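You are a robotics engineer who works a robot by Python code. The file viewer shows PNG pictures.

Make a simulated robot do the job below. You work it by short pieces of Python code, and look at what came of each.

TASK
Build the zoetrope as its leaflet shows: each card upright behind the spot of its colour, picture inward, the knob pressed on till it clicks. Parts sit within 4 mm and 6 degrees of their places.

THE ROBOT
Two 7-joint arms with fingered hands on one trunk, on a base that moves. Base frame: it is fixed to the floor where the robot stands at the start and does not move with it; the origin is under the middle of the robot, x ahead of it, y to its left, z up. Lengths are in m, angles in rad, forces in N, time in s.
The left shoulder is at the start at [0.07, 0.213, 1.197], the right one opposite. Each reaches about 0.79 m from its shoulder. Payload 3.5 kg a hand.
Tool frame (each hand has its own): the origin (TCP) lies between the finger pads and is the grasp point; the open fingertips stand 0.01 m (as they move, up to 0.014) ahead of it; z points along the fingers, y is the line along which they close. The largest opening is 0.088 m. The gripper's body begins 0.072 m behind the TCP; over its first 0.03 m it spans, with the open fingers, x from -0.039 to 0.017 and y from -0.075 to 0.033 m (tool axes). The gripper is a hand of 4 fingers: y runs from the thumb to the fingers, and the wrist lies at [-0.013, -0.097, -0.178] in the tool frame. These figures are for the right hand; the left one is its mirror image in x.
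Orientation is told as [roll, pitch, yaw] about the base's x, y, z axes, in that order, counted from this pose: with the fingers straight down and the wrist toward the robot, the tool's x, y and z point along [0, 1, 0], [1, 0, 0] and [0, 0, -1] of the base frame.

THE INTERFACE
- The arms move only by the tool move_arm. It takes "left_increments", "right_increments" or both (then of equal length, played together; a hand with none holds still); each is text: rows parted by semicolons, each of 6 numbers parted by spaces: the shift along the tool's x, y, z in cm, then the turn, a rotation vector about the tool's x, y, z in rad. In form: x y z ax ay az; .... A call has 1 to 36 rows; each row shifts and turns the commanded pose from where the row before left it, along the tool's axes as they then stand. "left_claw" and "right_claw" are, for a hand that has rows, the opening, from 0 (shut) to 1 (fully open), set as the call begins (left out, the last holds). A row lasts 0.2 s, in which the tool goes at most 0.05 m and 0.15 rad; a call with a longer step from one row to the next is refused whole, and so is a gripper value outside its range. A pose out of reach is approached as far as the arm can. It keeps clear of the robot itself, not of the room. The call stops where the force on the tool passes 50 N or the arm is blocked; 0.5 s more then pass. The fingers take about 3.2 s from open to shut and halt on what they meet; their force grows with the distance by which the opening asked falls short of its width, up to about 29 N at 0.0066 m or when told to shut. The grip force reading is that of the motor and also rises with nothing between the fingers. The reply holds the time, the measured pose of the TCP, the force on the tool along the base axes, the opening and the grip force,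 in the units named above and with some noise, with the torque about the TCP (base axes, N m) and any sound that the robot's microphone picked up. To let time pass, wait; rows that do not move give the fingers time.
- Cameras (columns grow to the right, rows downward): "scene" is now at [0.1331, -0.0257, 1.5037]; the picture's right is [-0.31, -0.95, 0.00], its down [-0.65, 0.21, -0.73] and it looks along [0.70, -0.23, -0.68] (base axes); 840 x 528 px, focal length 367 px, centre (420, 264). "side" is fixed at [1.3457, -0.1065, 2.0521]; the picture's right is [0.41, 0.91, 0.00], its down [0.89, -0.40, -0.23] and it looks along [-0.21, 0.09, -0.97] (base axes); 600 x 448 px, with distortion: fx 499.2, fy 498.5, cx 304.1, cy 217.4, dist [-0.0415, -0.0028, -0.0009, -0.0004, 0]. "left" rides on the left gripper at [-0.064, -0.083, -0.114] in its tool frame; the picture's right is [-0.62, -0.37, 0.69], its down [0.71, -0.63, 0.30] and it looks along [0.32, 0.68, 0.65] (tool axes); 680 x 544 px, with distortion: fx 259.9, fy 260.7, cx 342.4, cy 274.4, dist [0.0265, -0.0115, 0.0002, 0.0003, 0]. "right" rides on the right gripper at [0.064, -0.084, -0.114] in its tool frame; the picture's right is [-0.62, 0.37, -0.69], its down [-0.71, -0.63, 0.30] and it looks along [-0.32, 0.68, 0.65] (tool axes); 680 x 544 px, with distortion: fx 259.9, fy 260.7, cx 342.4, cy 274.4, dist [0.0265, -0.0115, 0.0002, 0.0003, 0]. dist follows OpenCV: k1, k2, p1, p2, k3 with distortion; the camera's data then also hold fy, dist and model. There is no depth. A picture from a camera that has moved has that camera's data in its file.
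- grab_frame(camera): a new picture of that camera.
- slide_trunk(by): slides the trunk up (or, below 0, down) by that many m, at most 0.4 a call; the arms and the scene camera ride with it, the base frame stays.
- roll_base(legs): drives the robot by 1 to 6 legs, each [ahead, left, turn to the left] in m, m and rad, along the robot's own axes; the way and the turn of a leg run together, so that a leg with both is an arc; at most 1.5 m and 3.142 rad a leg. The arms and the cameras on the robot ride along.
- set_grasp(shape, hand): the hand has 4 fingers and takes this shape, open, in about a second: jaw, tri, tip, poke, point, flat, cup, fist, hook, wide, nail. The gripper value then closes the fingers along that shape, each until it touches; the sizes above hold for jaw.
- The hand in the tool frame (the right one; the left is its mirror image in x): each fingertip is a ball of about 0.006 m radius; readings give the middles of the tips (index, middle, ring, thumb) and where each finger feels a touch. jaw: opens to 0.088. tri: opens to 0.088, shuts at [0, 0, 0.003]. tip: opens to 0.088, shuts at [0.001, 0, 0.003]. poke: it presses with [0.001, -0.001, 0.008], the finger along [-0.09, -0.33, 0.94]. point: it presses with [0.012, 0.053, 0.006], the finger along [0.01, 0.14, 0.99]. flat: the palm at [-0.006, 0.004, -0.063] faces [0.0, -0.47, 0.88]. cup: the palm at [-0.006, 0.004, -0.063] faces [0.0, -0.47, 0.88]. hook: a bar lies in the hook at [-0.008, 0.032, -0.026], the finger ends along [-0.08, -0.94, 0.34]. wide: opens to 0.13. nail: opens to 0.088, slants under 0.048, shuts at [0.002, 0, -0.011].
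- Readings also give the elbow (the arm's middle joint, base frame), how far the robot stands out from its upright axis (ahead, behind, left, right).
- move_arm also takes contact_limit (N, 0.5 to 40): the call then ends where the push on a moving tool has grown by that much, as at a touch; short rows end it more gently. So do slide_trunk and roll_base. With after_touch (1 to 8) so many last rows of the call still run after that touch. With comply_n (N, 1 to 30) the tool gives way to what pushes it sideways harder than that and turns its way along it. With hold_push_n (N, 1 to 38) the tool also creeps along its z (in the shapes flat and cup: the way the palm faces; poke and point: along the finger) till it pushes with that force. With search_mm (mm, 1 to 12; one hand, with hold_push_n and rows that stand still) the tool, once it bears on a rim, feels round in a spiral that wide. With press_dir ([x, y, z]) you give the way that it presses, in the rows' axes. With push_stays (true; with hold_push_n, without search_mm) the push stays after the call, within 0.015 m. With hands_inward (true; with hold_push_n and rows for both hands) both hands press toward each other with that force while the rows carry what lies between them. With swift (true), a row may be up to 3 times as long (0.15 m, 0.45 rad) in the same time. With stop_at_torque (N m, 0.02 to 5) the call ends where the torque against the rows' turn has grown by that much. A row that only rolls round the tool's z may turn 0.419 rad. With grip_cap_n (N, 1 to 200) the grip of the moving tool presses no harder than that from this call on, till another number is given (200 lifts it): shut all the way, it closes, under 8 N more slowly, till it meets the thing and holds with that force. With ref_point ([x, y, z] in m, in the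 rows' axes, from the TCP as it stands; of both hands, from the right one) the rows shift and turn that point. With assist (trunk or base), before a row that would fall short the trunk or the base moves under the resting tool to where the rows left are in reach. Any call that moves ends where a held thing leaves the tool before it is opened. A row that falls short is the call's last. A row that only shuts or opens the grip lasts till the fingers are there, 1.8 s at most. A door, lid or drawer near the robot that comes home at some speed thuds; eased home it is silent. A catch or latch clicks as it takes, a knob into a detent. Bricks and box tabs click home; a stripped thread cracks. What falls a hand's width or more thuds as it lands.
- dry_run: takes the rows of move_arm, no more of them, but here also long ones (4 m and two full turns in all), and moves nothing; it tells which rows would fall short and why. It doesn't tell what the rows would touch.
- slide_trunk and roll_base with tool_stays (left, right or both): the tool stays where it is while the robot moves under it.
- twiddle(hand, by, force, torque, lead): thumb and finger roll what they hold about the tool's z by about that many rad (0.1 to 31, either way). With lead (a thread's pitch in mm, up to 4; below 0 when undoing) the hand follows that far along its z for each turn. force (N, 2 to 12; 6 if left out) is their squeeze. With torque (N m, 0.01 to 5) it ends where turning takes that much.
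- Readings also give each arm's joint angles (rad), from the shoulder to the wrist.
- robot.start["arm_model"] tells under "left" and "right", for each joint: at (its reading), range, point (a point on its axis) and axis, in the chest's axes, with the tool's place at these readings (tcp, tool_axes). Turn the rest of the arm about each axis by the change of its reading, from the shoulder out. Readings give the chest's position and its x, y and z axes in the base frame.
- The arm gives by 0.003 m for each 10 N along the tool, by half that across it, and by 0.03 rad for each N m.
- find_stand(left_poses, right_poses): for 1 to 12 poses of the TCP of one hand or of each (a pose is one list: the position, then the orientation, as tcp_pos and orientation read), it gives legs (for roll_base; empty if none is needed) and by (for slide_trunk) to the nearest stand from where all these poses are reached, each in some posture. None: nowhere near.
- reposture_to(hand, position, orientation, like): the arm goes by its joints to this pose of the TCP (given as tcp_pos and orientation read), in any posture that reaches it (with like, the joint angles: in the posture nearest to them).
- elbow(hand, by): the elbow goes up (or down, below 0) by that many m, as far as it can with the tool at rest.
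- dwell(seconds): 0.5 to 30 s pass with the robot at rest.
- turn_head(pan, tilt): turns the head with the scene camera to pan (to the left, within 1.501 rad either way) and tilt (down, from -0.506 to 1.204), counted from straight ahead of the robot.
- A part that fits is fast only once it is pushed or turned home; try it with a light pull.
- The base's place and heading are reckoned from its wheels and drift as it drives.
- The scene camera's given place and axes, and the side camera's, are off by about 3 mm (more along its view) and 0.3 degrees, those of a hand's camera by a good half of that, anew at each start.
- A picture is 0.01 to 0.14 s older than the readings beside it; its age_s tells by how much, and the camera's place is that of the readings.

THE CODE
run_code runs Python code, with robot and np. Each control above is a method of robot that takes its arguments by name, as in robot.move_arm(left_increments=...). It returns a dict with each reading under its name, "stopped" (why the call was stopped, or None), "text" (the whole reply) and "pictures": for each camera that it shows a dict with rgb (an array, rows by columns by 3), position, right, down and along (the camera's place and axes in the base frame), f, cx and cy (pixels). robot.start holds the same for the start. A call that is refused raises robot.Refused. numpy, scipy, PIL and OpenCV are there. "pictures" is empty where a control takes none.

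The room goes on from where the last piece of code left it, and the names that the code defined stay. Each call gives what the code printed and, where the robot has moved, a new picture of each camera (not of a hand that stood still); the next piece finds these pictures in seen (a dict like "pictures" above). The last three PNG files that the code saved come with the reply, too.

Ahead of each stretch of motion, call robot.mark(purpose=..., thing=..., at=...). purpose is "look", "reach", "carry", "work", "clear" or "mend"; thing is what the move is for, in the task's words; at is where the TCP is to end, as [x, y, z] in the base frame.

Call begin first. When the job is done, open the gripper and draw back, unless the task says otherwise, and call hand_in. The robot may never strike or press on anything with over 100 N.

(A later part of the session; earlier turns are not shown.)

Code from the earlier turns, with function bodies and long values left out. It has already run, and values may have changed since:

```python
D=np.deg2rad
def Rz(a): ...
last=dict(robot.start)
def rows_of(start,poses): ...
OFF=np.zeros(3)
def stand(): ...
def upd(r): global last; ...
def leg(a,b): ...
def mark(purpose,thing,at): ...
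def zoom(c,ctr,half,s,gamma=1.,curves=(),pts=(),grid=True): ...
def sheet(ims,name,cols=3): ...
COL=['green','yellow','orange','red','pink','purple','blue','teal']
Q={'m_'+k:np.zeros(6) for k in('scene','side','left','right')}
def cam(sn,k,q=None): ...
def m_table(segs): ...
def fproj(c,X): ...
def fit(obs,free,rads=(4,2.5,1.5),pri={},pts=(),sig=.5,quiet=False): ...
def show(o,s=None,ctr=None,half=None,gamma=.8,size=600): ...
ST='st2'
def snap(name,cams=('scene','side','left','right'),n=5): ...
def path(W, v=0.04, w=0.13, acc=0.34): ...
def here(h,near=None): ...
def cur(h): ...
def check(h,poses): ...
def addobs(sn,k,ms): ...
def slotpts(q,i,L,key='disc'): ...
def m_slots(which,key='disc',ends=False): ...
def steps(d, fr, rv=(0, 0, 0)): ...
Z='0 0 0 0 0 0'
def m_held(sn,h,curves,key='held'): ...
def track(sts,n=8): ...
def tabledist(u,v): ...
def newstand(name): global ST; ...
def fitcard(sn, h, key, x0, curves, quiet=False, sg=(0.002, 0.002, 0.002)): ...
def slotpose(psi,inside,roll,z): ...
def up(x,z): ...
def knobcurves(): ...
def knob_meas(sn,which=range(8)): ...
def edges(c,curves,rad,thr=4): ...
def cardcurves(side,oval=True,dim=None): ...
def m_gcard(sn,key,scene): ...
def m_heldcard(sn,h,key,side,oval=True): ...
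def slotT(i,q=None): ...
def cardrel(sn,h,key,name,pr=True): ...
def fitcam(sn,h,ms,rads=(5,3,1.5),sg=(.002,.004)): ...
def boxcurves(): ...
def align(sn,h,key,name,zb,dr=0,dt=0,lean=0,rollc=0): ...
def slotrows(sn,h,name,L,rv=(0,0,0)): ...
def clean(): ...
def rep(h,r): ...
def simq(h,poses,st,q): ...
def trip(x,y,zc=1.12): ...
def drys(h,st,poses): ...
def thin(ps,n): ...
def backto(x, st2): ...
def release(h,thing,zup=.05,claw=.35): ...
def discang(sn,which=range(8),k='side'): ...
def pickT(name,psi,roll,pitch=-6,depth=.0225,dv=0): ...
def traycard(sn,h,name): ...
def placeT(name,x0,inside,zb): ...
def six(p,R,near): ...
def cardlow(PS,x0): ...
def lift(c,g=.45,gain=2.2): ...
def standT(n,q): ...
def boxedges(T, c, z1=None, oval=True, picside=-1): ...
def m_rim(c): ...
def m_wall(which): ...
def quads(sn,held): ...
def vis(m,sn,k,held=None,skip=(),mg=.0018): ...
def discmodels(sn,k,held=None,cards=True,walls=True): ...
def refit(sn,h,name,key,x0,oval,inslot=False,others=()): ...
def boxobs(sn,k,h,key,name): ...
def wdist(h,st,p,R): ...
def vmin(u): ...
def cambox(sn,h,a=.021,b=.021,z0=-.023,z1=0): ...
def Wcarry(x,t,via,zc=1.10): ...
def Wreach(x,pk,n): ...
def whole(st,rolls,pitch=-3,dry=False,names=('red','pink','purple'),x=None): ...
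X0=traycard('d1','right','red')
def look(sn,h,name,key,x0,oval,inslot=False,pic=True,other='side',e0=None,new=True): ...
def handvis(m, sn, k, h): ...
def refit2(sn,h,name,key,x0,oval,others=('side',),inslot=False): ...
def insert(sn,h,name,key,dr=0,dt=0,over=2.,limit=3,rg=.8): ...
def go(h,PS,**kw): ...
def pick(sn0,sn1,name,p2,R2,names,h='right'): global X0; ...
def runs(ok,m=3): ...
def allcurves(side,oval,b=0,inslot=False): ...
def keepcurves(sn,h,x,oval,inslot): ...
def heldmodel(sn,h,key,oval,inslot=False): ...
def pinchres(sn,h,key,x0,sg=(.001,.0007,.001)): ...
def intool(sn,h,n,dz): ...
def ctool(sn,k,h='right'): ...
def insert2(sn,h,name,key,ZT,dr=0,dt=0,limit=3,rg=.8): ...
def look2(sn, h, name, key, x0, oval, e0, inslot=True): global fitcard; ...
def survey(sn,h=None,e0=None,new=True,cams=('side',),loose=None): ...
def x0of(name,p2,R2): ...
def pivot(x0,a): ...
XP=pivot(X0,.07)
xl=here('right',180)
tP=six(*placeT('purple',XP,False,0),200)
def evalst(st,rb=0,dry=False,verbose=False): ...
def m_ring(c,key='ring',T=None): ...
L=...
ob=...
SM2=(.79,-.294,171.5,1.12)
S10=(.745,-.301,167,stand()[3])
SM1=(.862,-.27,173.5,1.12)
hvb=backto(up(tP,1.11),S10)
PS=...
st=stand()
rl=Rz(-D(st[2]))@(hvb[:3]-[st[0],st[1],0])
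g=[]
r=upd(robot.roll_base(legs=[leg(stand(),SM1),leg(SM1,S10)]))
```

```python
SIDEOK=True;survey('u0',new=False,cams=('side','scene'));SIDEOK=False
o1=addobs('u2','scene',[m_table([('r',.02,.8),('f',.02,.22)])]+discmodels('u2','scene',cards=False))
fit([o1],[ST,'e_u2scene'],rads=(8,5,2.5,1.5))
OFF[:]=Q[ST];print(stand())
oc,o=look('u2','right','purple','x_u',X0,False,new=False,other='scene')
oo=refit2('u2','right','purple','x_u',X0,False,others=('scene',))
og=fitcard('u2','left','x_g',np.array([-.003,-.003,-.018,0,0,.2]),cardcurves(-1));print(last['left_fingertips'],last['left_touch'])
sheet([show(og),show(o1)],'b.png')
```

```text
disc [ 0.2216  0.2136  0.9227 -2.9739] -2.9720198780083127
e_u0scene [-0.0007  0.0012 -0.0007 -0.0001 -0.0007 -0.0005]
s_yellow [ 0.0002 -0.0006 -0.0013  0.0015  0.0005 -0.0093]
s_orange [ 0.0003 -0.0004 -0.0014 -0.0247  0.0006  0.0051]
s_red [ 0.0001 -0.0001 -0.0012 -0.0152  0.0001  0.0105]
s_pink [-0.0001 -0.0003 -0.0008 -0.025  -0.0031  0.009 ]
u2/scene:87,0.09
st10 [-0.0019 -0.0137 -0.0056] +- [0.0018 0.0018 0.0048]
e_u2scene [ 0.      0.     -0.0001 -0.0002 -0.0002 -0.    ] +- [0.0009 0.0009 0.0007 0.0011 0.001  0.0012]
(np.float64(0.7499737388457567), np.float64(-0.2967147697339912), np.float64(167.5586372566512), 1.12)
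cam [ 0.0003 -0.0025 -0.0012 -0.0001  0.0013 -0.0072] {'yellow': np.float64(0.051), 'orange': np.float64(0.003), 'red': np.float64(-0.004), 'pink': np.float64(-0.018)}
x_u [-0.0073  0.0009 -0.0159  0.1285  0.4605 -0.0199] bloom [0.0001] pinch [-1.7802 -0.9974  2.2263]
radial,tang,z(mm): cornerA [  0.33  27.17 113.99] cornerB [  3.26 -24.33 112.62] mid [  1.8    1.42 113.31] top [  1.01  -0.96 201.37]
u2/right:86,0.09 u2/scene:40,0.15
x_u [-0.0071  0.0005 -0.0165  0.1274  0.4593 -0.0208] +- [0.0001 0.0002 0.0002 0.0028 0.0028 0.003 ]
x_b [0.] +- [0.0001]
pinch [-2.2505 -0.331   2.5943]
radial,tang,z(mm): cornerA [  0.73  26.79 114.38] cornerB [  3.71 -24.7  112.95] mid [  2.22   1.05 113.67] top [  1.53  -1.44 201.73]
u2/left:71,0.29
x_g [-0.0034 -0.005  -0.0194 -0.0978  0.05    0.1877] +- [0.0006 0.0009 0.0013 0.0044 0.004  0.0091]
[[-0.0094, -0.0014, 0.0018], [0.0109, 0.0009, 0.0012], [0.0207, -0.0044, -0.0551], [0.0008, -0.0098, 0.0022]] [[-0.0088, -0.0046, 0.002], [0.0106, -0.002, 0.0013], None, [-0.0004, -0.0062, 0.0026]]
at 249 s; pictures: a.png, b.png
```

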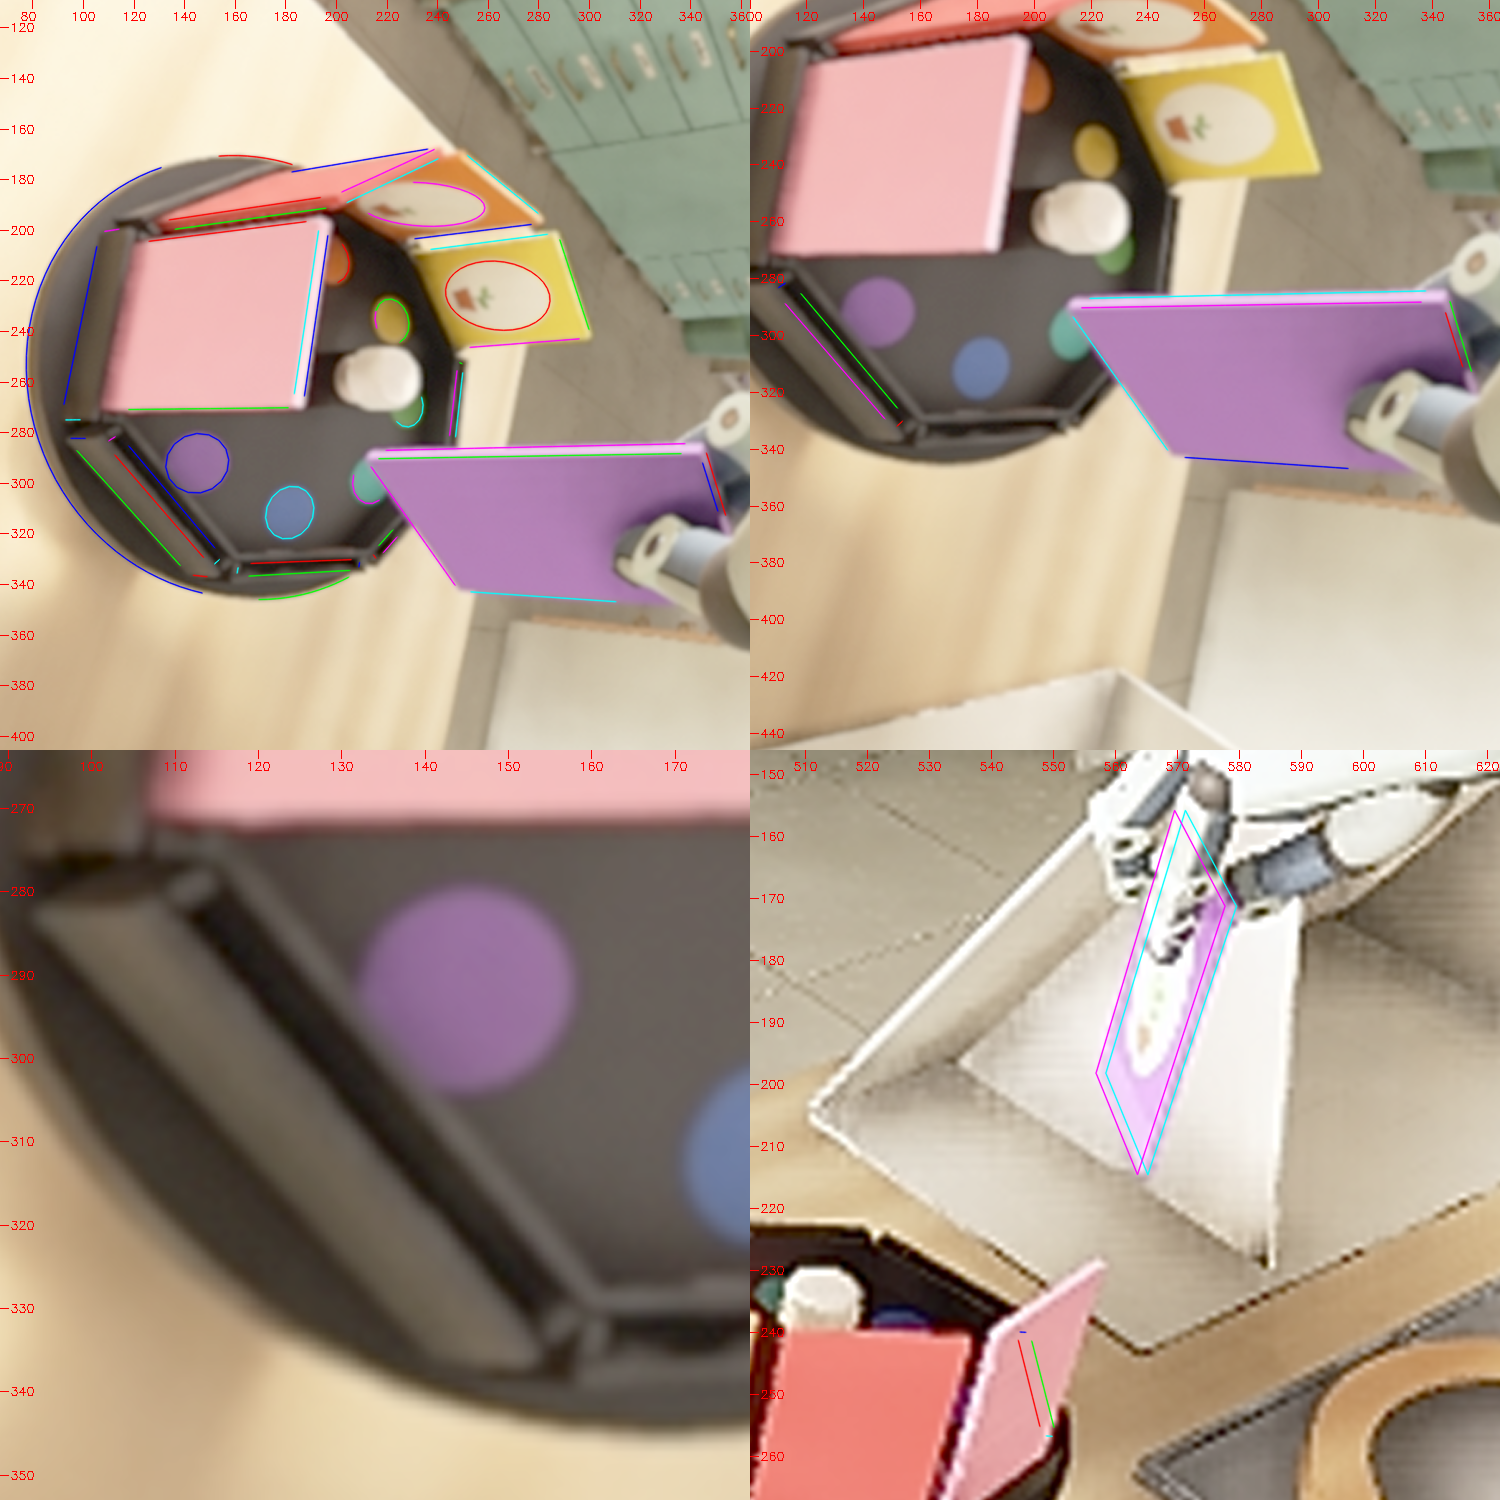

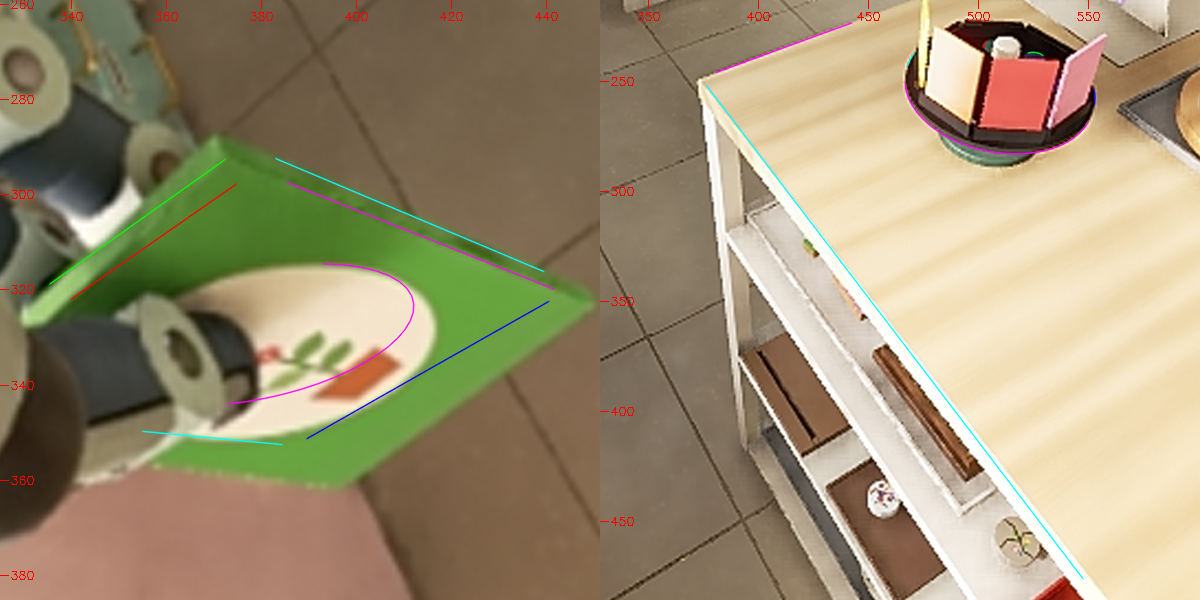

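```python
def m_ring(c,key='ring',T=None):
    p,R=(Q[key][:3],np.eye(3)) if T is None else T(Q);cl=R.T@(c['position']-p);a0=np.arctan2(cl[1],cl[0]);dist=np.hypot(*cl[:2]);t=np.arccos(min(1,Q['ringd'][0]/dist));ti=np.arccos(min(1,Q['ringd'][1]/dist))
    def f(q,c):
        ro,ri,th,tf=q['ringd'];o=[];p,R=(q[key][:3],np.eye(3)) if T is None else T(q)
        for a,r,z in((np.linspace(a0+t+.1,a0+2*np.pi-t-.1,70),ro,0),(np.linspace(a0-t+.1,a0+t-.1,36),ro,-th),(np.linspace(a0-ti+.2,a0+ti-.2,30),ri,0),(np.linspace(a0+ti+.2,a0+2*np.pi-ti-.2,50),ri,-tf)):
            if a[-1]>a[0]+.2: o.append(np.c_[r*np.cos(a),r*np.sin(a),0*a+z]@R.T+p)
        return o
    return f
ob=[(sn,k,[m_ring(cam(sn,k))]) for sn,k in L[:5]];fit(ob,['ring','ringd'],rads=(2,1.5))
Q[ST]=Q['st9'].copy();Q['e_u2scene'][:]=0
o1=addobs('u2','scene',[m_table([('r',.02,.8),('f',.02,.22)]),m_ring(cam('u2','scene'))]+discmodels('u2','scene',cards=False))
fit([o1],[ST,'e_u2scene'],rads=(3,2.5,1.5))
OFF[:]=Q[ST];print(stand())
X0=np.array([-.0073,.0007,-.0162,.127,.46,-.02])
oc,o=look('u2','right','purple','x_u',X0,False,new=False,other='scene',pic=False)
oo=refit2('u2','right','purple','x_u',X0,False,others=('scene',))
assert abs(Q['e_u2right'][5])<.005
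d,rv,p2,R2=align('u2','right','x_u','purple',.0185,dt=.0005)
r=go('right',steps(d,[1.5,3,3,2,1,.5],rv)+'; '+Z)
def look3(sn,h,name,key,x0,oval,e0,others=('scene',),tab=(('r',.02,.8),('f',.02,.22))):
    snap(sn,('scene','side',h))
    if 'scene' in others:
        o1=addobs(sn,'scene',[m_table(list(tab))]+discmodels(sn,'scene',cards=False));fit([o1],['e_'+sn+'scene'],rads=(2,1.5),quiet=True)
    oc,o=look(sn,h,name,key,x0,oval,new=False,other=others[0],e0=e0);return refit2(sn,h,name,key,x0,oval,others=others)
oo=look3('u3','right','purple','x_u',X0,False,Q['e_u2right'])
```

```text
u0/side:186,0.25 u0/scene:186,0.14 o0/scene:186,0.15 d0/right:163,0.17 u0/right:132,0.31
ring [0.3682 0.4481 0.8789] +- [0.0001 0.0001 0.0001]
ringd [0.0883 0.069  0.0152 0.0046] +- [0.0001 0.0001 0.0002 0.0002]
u2/scene:273,0.08
st10 [-0.0047 -0.0113 -0.0159] +- [0.0013 0.0013 0.0017]
e_u2scene [ 0.      0.     -0.0004 -0.0003 -0.0005 -0.    ] +- [0.0009 0.0009 0.0006 0.0007 0.0009 0.0012]
(np.float64(0.7442328812588728), np.float64(-0.30199947117606196), np.float64(166.96613085362696), 1.12)
cam [-0.     -0.0009 -0.0012  0.0003  0.0016  0.003 ] {'yellow': np.float64(0.051), 'orange': np.float64(0.003), 'red': np.float64(-0.003), 'pink': np.float64(-0.018)}
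x_u [-0.0068  0.0001 -0.0169  0.1235  0.4569 -0.0224] bloom [0.] pinch [-0.6937  0.1533  0.3784]
radial,tang,z(mm): cornerA [  0.78  26.55 114.7 ] cornerB [  3.87 -24.94 113.11] mid [  2.33   0.8  113.9 ] top [  1.93  -1.94 201.96]
u2/right:87,0.08 u2/scene:41,0.16
x_u [-0.0071  0.0005 -0.0165  0.1266  0.4585 -0.0195] +- [0.0001 0.0002 0.0002 0.0028 0.0028 0.0031]
x_b [0.] +- [0.0001]
pinch [-0.2942 -0.3892  0.1093]
radial,tang,z(mm): cornerA [  0.62  26.82 114.39] cornerB [  3.54 -24.67 112.89] mid [  2.08   1.08 113.64] top [  1.47  -1.52 201.7 ]
d [42.94 -9.74 84.35] rv [0.019 0.022 0.057] to [0.2628 0.2739 1.0115] [-128.4067  -26.1119   -8.08  ]
t 250.9 stop None at [   0.2637    0.2745    1.0138 -128.6984  -26.1808   -8.1777] F [ 0.1421  0.2446 -0.8   ] mean None gap 0.0001 grip 28.8 
  q [2.142, 0.716, -0.321, 0.754, -1.189, -0.672, -1.049] touch [[0.0083, -0.0012, 0.0031], [-0.0084, 0.0005, 0.0028], None, [0.001, -0.0035, 0.0025]] heard None
cam [-0.0012 -0.0017 -0.0012  0.0008 -0.0031  0.0018] {'yellow': np.float64(0.028), 'orange': np.float64(-0.009), 'red': np.float64(-0.004), 'pink': np.float64(-0.013)}
x_u [-0.007   0.0008 -0.0165  0.1326  0.4581 -0.0206] bloom [-0.] pinch [-0.3894 -0.5684  0.1158]
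radial,tang,z(mm): cornerA [ 0.23 26.43 17.73] cornerB [  0.12 -25.17  17.7 ] mid [ 0.18  0.63 17.72] top [ -0.65   0.58 105.81]
u3/right:82,0.08 u3/scene:8,0.16
x_u [-0.007   0.0006 -0.0165  0.1311  0.4604 -0.0211] +- [0.0002 0.0003 0.0003 0.003  0.0031 0.0034]
x_b [-0.] +- [0.0001]
pinch [-0.3894 -0.3765  0.1613]
radial,tang,z(mm): cornerA [ 0.25 26.28 17.73] cornerB [  0.19 -25.32  17.81] mid [ 0.22  0.48 17.77] top [ -0.48   0.62 105.86]
at 251 s; pictures: scene, right, side, a.png
```

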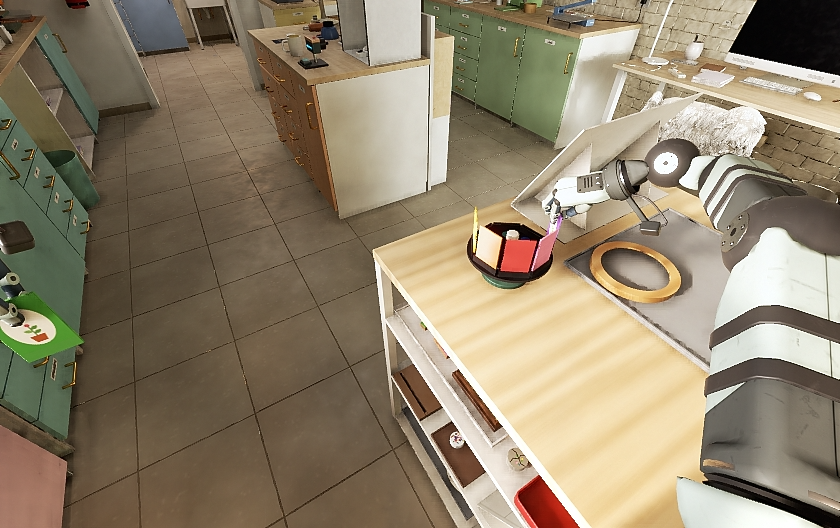

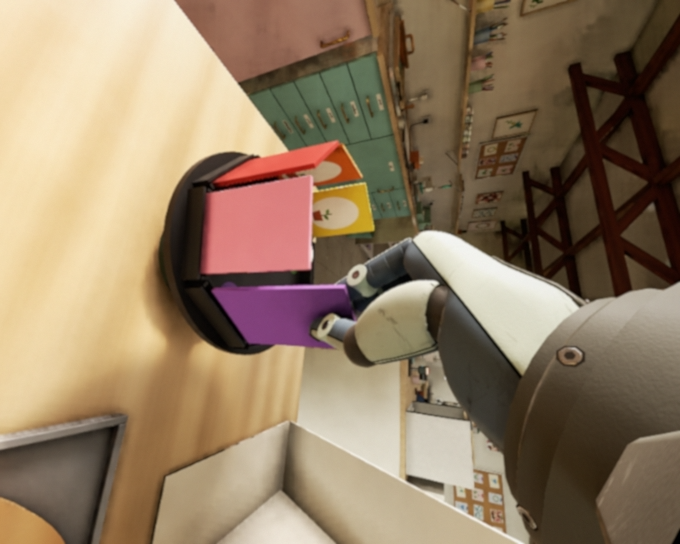

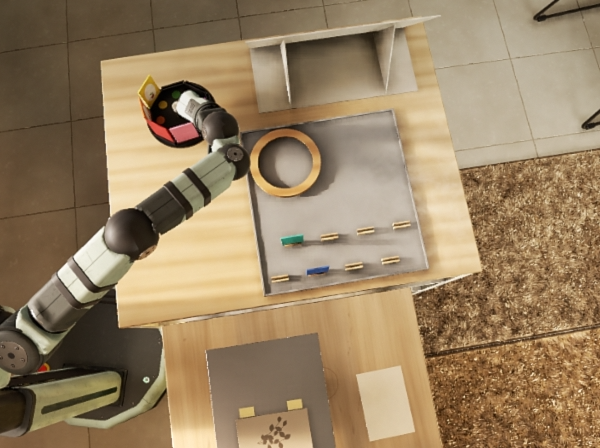

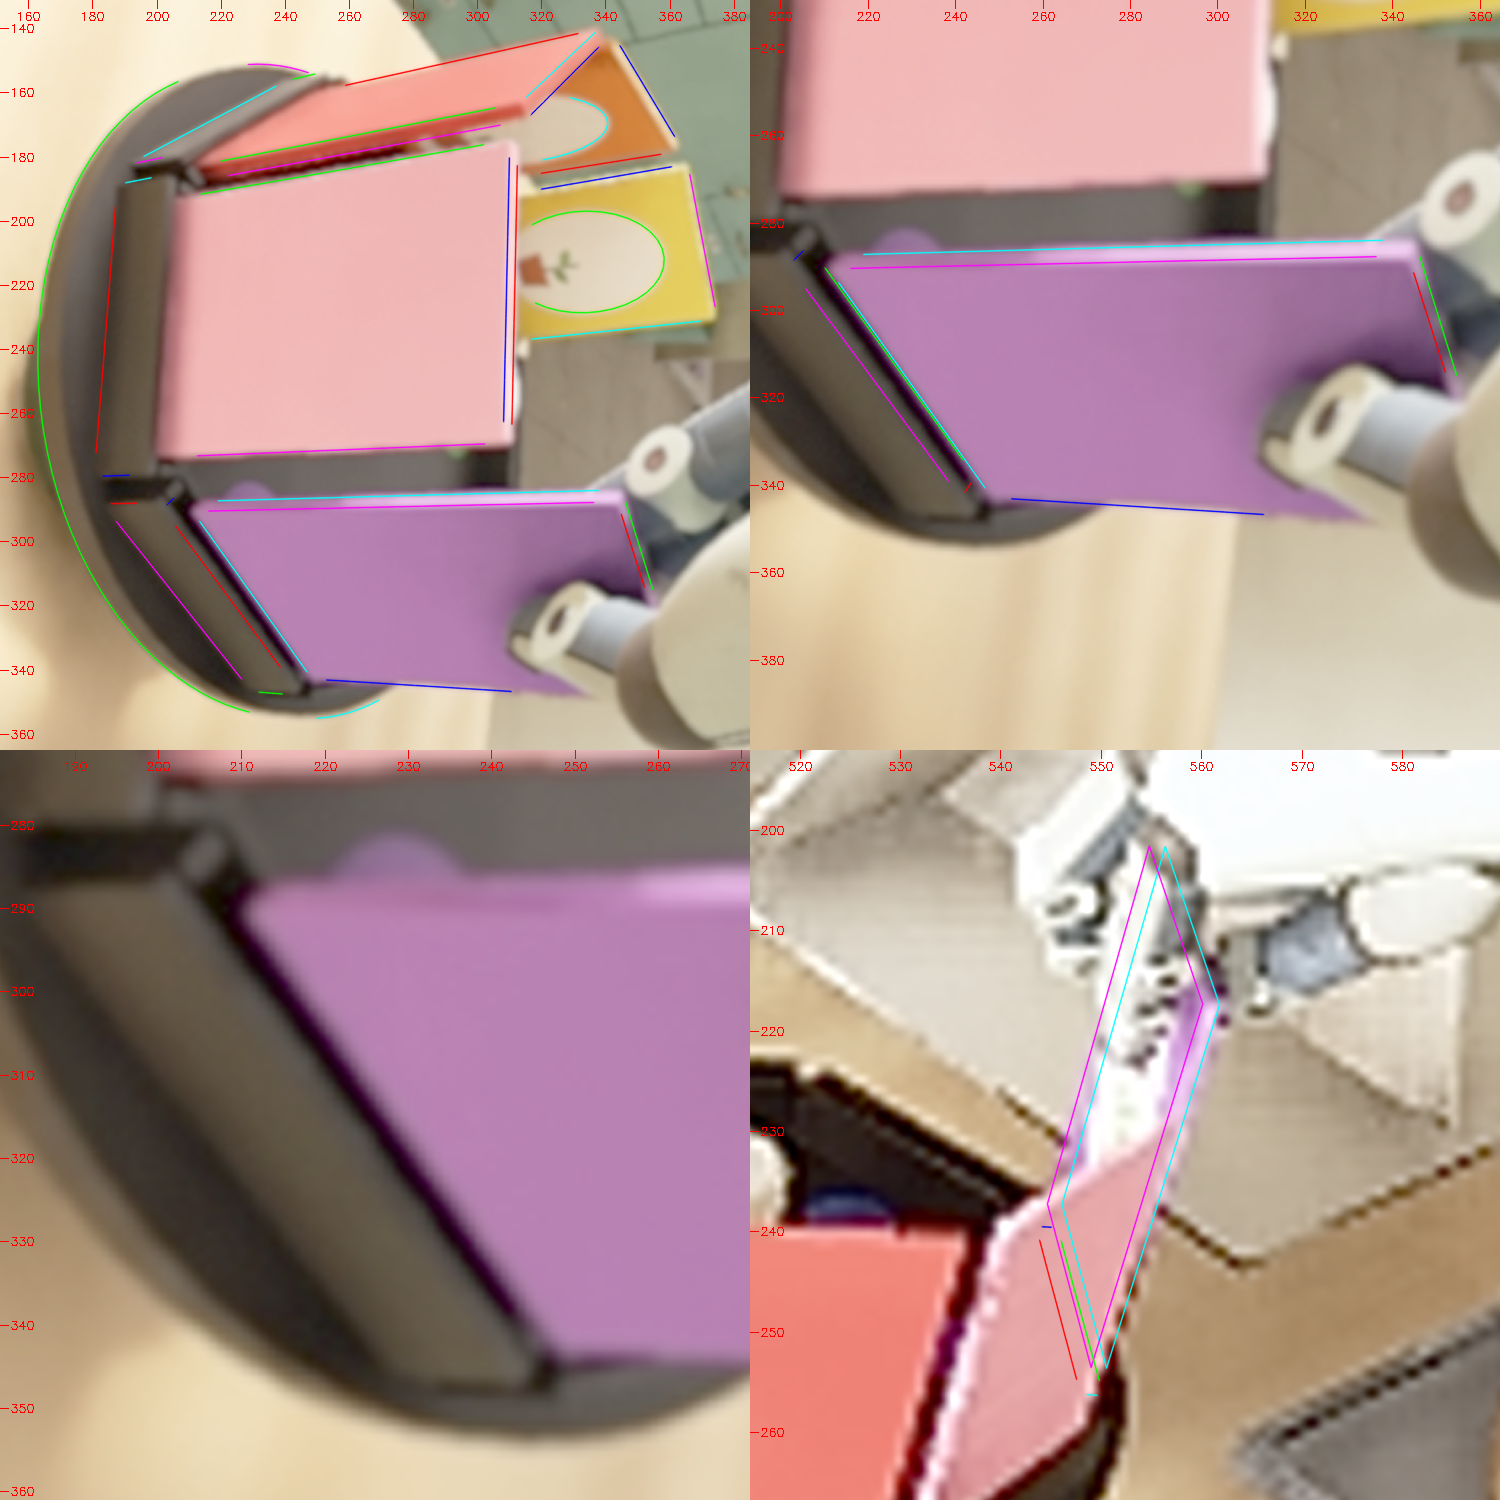

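```python
cn=intool('u3','right','pink',.02)[0][1];print(np.round(cn*1e3,1));assert cn[0]>.017
def insert(sn,h,name,key,dr=0,dt=0,over=2.,limit=3,rg=.6):
    m=cardrel(sn,h,key,name,False)[2]*1e3
    zs=([m[2]] if m[2]<14.8 else [])+[z for z in(16,14.3,12.8,11.3,9.5,7,4.5,2,0,-1.3,-1.3-over/2,-1.3-over) if z<m[2]-.4]
    return go(h,rows_of((np.zeros(3),np.eye(3)),insert2(sn,h,name,key,[(z,0) for z in zs],dr,dt,rg=rg)),contact_limit=limit)
r=insert('u3','right','purple','x_u',dr=-.2,dt=-.1,rg=0)
snap('u4',('scene','side','right'));oc,o=look2('u4','right','purple','x_u',Q['x_u'].copy(),False,Q['e_u3right'])
```

```text
[ 22.7   6.4 -31.8]
t 252.8 stop stopped in row 7 (right hand): the force on the tool changed by as much as was asked; the commanded pose now lies on the row's line, as far along as the tool got at [   0.2634    0.2743    1.0063 -128.6984  -26.1808   -8.1777] F [0.5287 0.3471 0.5   ] mean None gap 0.0001 grip 28.5 
  q [2.14, 0.707, -0.346, 0.778, -1.19, -0.642, -1.065] touch [[0.0073, -0.0014, 0.0032], [-0.0083, -0.0002, 0.0016], None, [0.0, -0.0033, 0.0012]] heard None
cam [-0.001  -0.0029  0.0004  0.0098 -0.0078  0.0004] {'yellow': np.float64(0.012), 'orange': np.float64(-0.035), 'red': np.float64(-0.005), 'pink': np.float64(0.0)}
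x_u [-0.007   0.0005 -0.0171  0.1365  0.4539 -0.0396] bloom [-0.0001] pinch [-0.1198 -0.3562  0.5213]
radial,tang,z(mm): cornerA [-0.27 25.19 12.7 ] cornerB [  0.45 -26.41  12.35] mid [ 0.09 -0.61 12.53] top [ -2.3   -1.24 100.59]
at 253 s; pictures: scene, right, side, a.png
```

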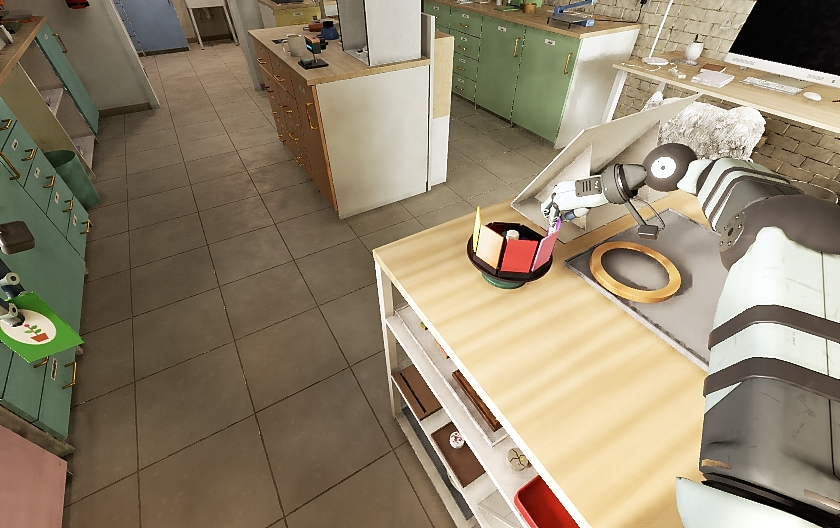

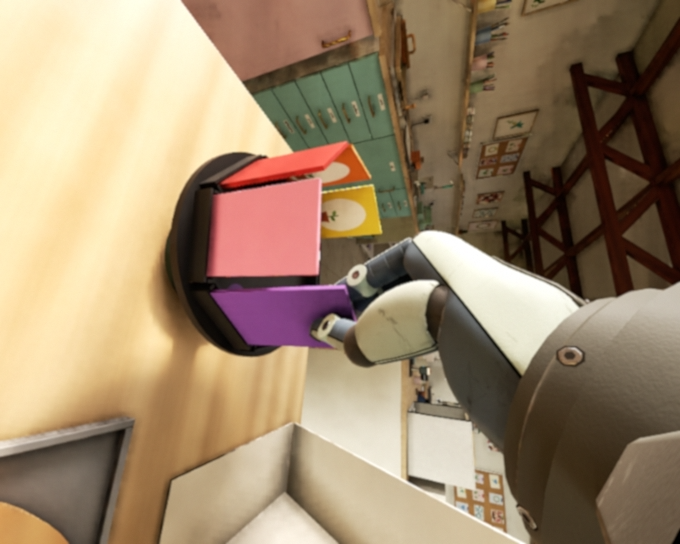

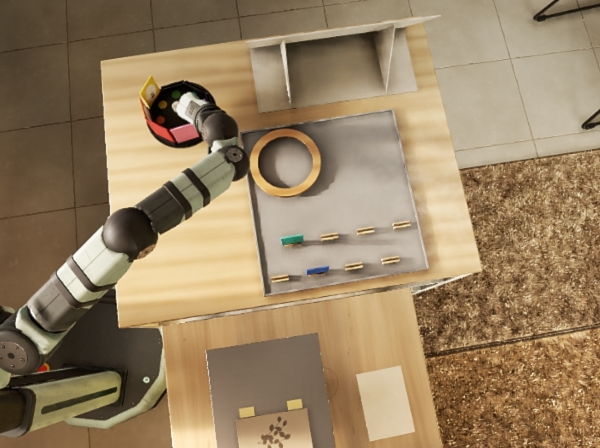

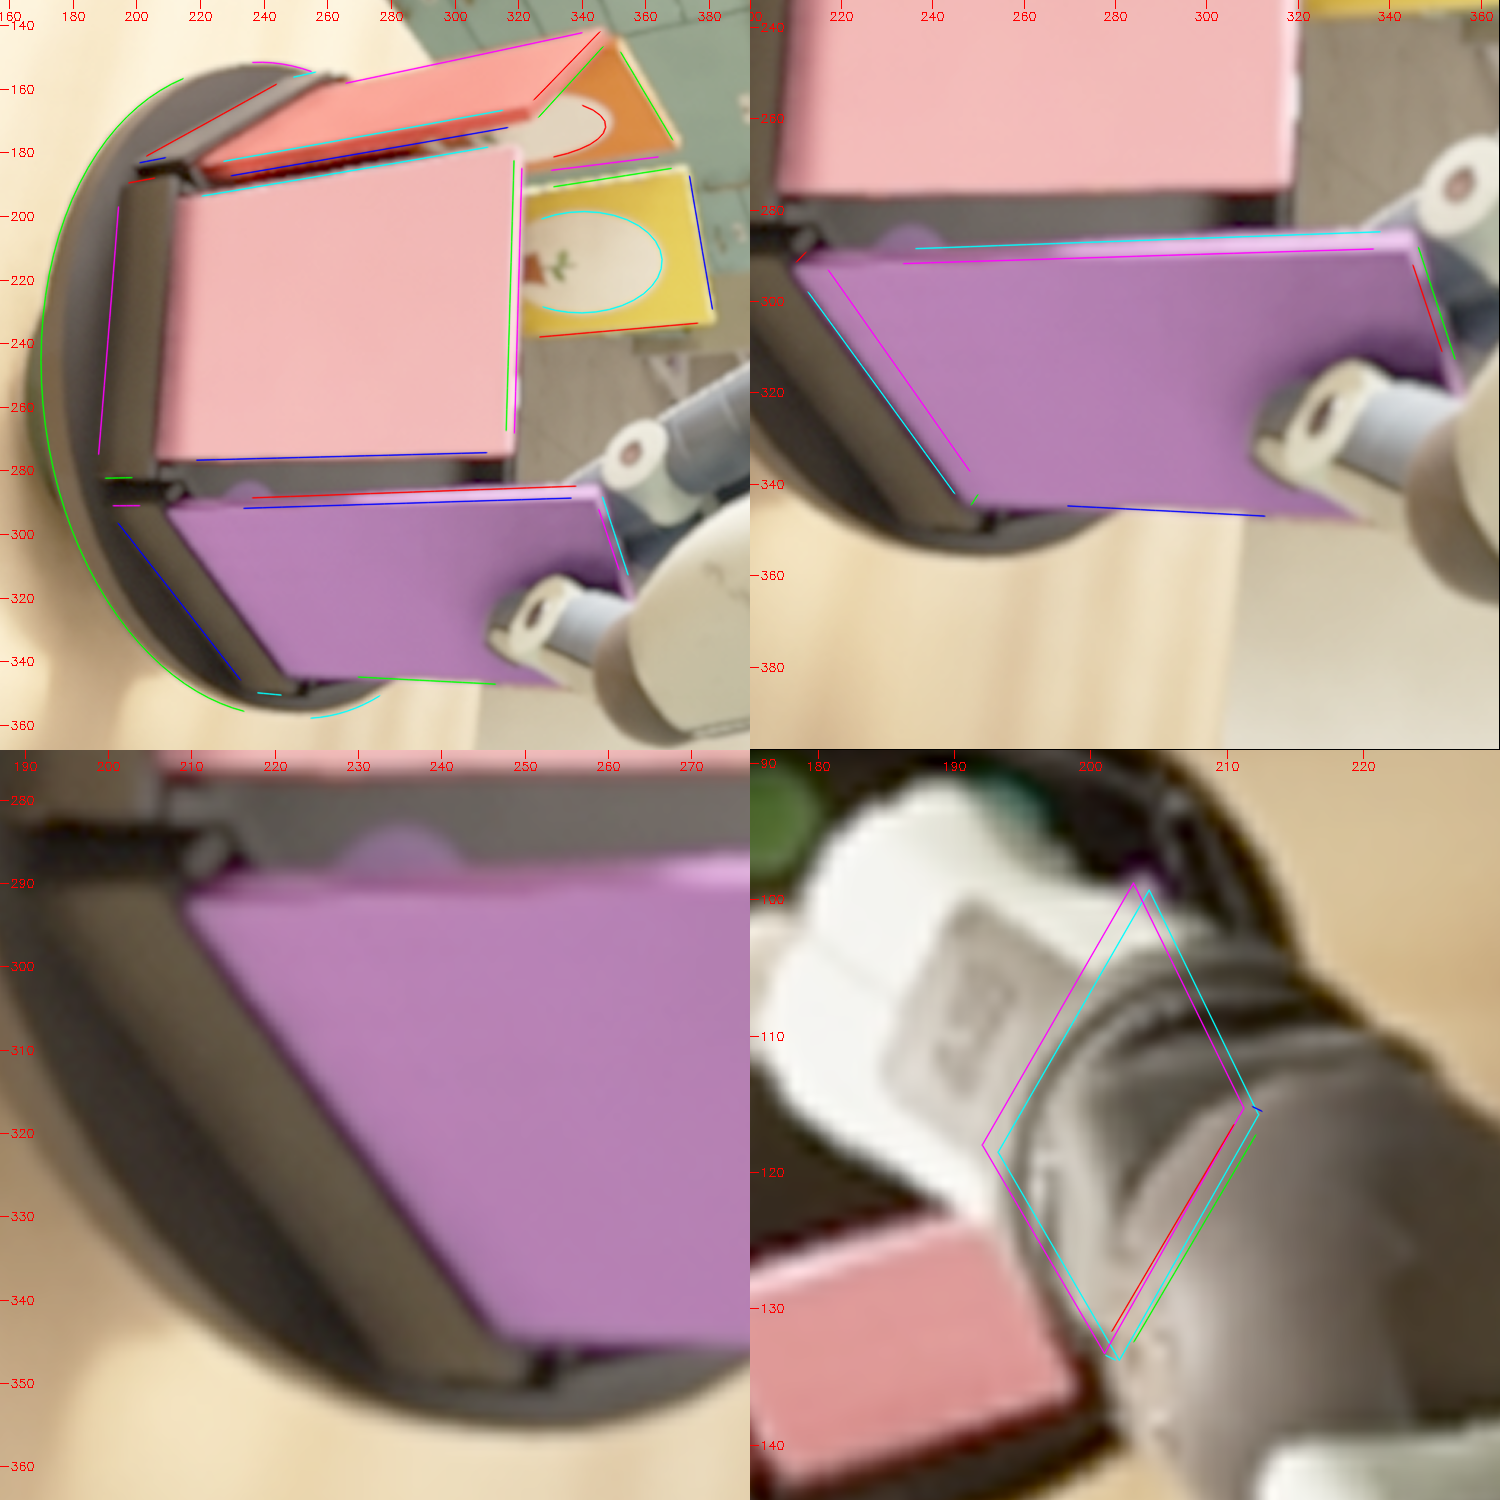

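```python
oc,o=look2('u4','right','purple','x_u',Q['x_u'].copy(),False,Q['e_u4right'],inslot=False)
oo=refit2('u4','right','purple','x_u',X0,False,others=())
c=cam('u4','right');cv=[m_slots([5],'dp',True)(Q,c)[j] for j in range(4)]+m_held('u4','right',boxcurves(),'x_u')(Q,c)
sheet([zoom(lift(c,.7,3),(213,292),16,25),zoom(lift(c,.7,3),(247,341),16,25),zoom(lift(c,.7,3),(213,292),16,25,curves=cv),zoom(lift(c,.7,3),(247,341),16,25,curves=cv)],'a.png',2)
print(last['right_force'],last['right_torque'])
```

```text
cam [-0.001  -0.0029  0.0004  0.0098 -0.0079  0.0004] {'yellow': np.float64(0.012), 'orange': np.float64(-0.035), 'red': np.float64(-0.005), 'pink': np.float64(0.0)}
x_u [-0.007   0.0007 -0.017   0.1449  0.4583 -0.0431] bloom [-0.0001] pinch [-0.0746 -0.3691 -0.0963]
radial,tang,z(mm): cornerA [ 0.27 24.82 12.5 ] cornerB [  1.07 -26.77  12.39] mid [ 0.67 -0.98 12.45] top [ -2.52  -1.21 100.49]
u4/right:83,0.11
x_u [-0.0071  0.0009 -0.0167  0.1462  0.4594 -0.0429] +- [0.0003 0.0005 0.0005 0.004  0.0034 0.0034]
x_b [-0.0001] +- [0.0001]
pinch [-0.3462 -0.696   0.4203]
radial,tang,z(mm): cornerA [ 0.13 24.98 12.3 ] cornerB [  0.91 -26.61  12.25] mid [ 0.52 -0.81 12.28] top [ -2.77  -0.96 100.31]
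[0.6, 0.2, 0.5] [0.01, 0.01, 0.0]
at 253 s; pictures: a.png
```

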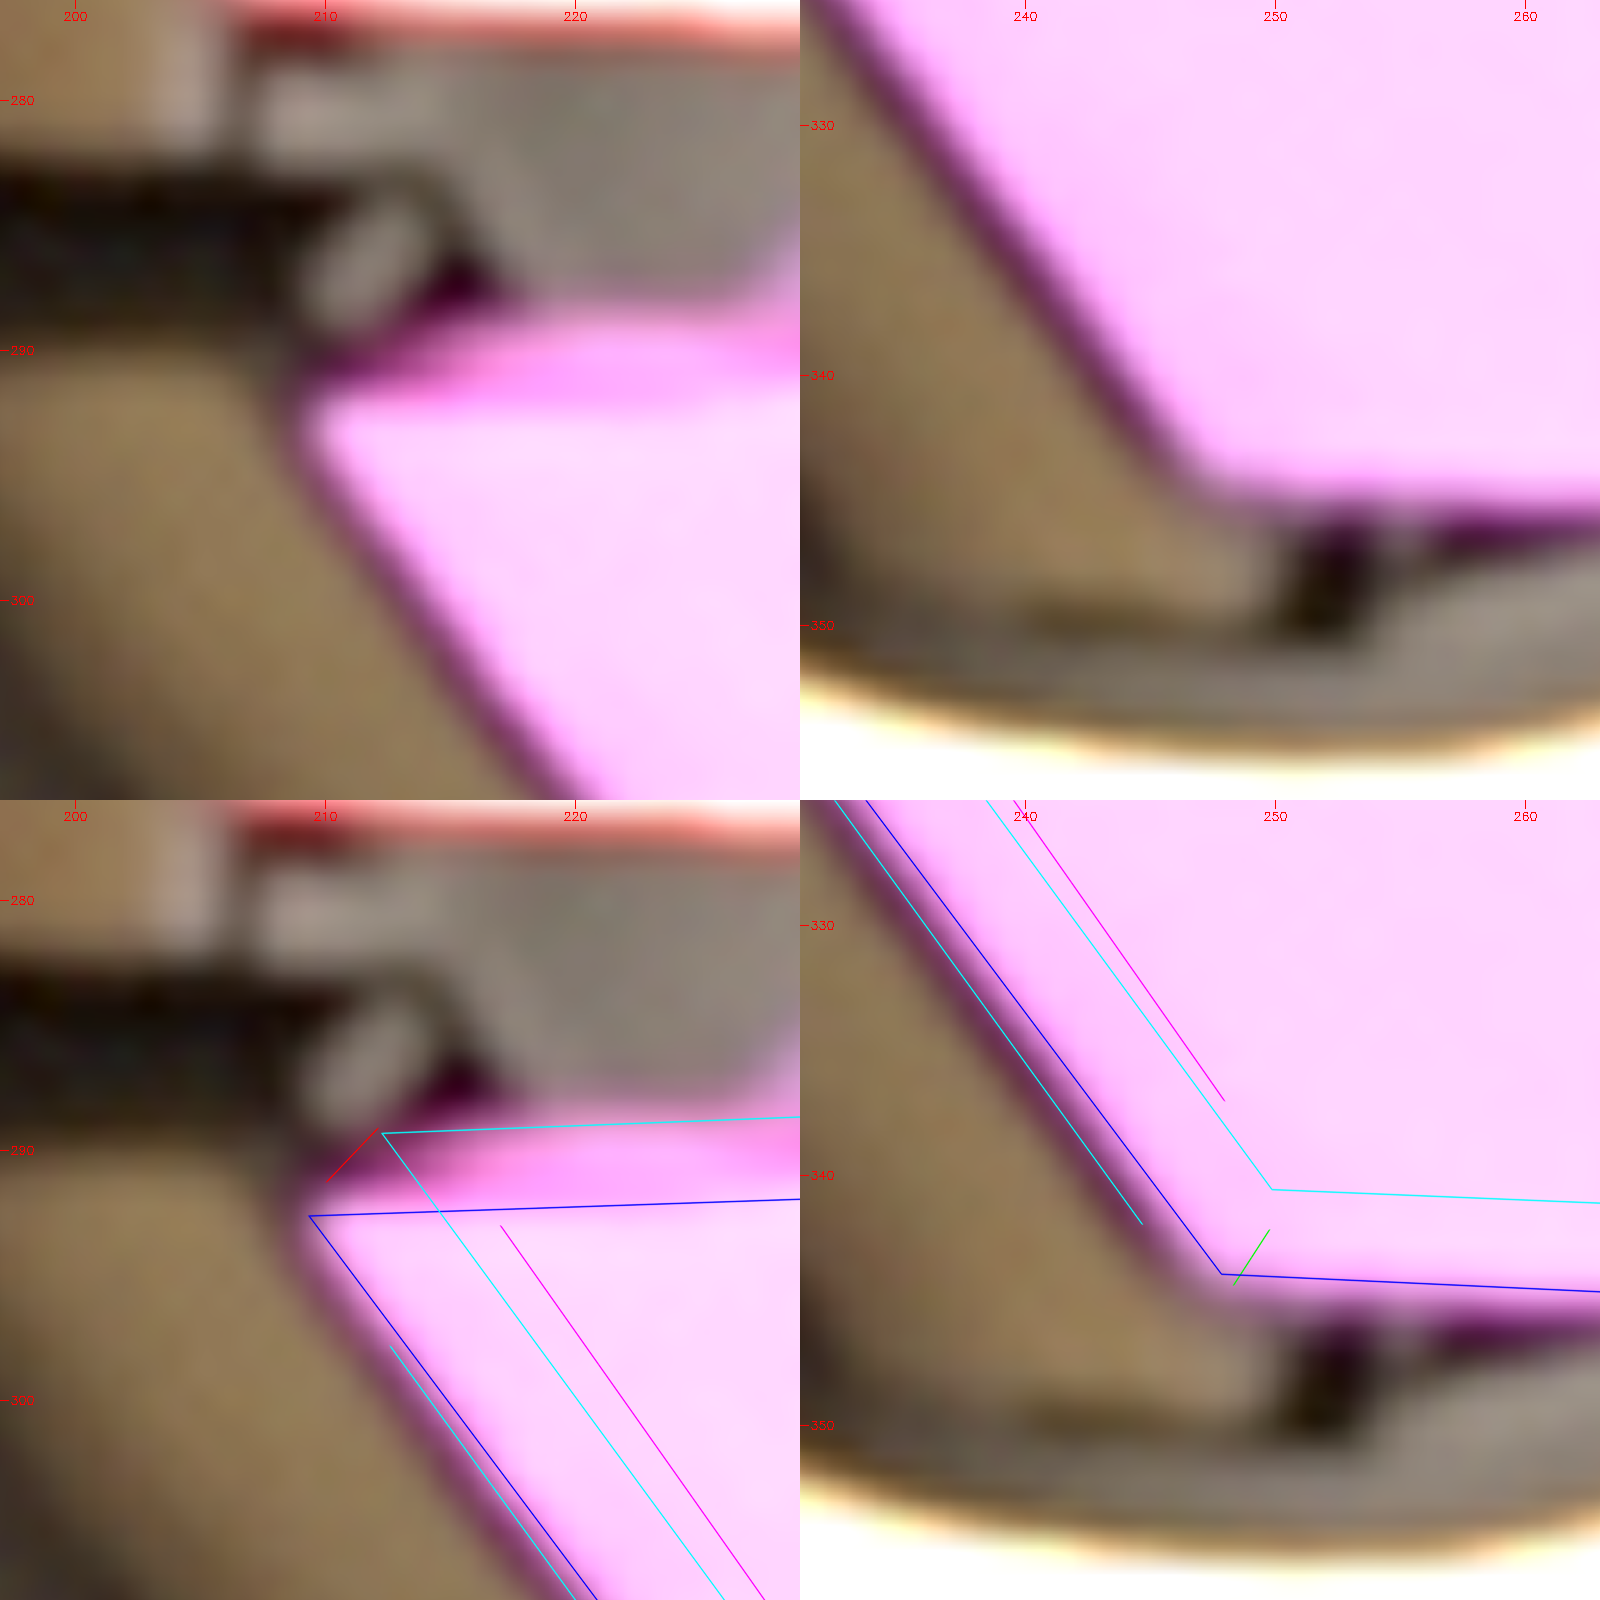

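```python
mark('mend','purple card',here('right')[:3])
r=go('right',slotrows('u4','right','purple',[[-.5,.2,.9],[-.7,.2,.3],[0,0,0]]))
snap('u5',('scene','side','right'));oc,o=look2('u5','right','purple','x_u',Q['x_u'].copy(),False,Q['e_u3right'],inslot=False)
def corners(sn,h,key,name):
    c=cam(sn,h);i=COL.index(name);cv=m_slots([i],'dp',True)(Q,c)+m_held(sn,h,boxcurves(),key)(Q,c);uv=fproj(c,slotpts(Q,i,[[0,-.026,.012],[0,.026,.012]],'dp'))
    sheet([zoom(lift(c,.7,2.5),u,18,20,curves=k) for k in((),cv) for u in uv],'a.png',2)
corners('u5','right','x_u','purple')
```

```text
t 253.7 stop None at [   0.2611    0.2734    1.0073 -128.6984  -26.1808   -8.1777] F [-0.1363 -0.6568  0.7   ] mean None gap 0.0001 grip 29.3 
  q [2.14, 0.705, -0.34, 0.773, -1.189, -0.646, -1.059] touch [[0.0079, -0.0011, 0.0031], [-0.008, 0.0004, 0.0016], None, [0.0006, -0.0028, 0.0029]] heard None
cam [-0.0014 -0.002  -0.0003 -0.     -0.0018  0.0001] {'yellow': np.float64(0.004), 'orange': np.float64(-0.037), 'red': np.float64(-0.005), 'pink': np.float64(-0.014)}
x_u [-0.0072  0.0005 -0.0168  0.1381  0.4643 -0.0346] bloom [-0.] pinch [-0.1004 -0.4057  0.0294]
radial,tang,z(mm): cornerA [-0.3  24.94 13.14] cornerB [  0.07 -26.66  13.35] mid [-0.11 -0.86 13.24] top [ -1.56  -0.52 101.33]
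at 254 s; pictures: scene, side, a.png
```

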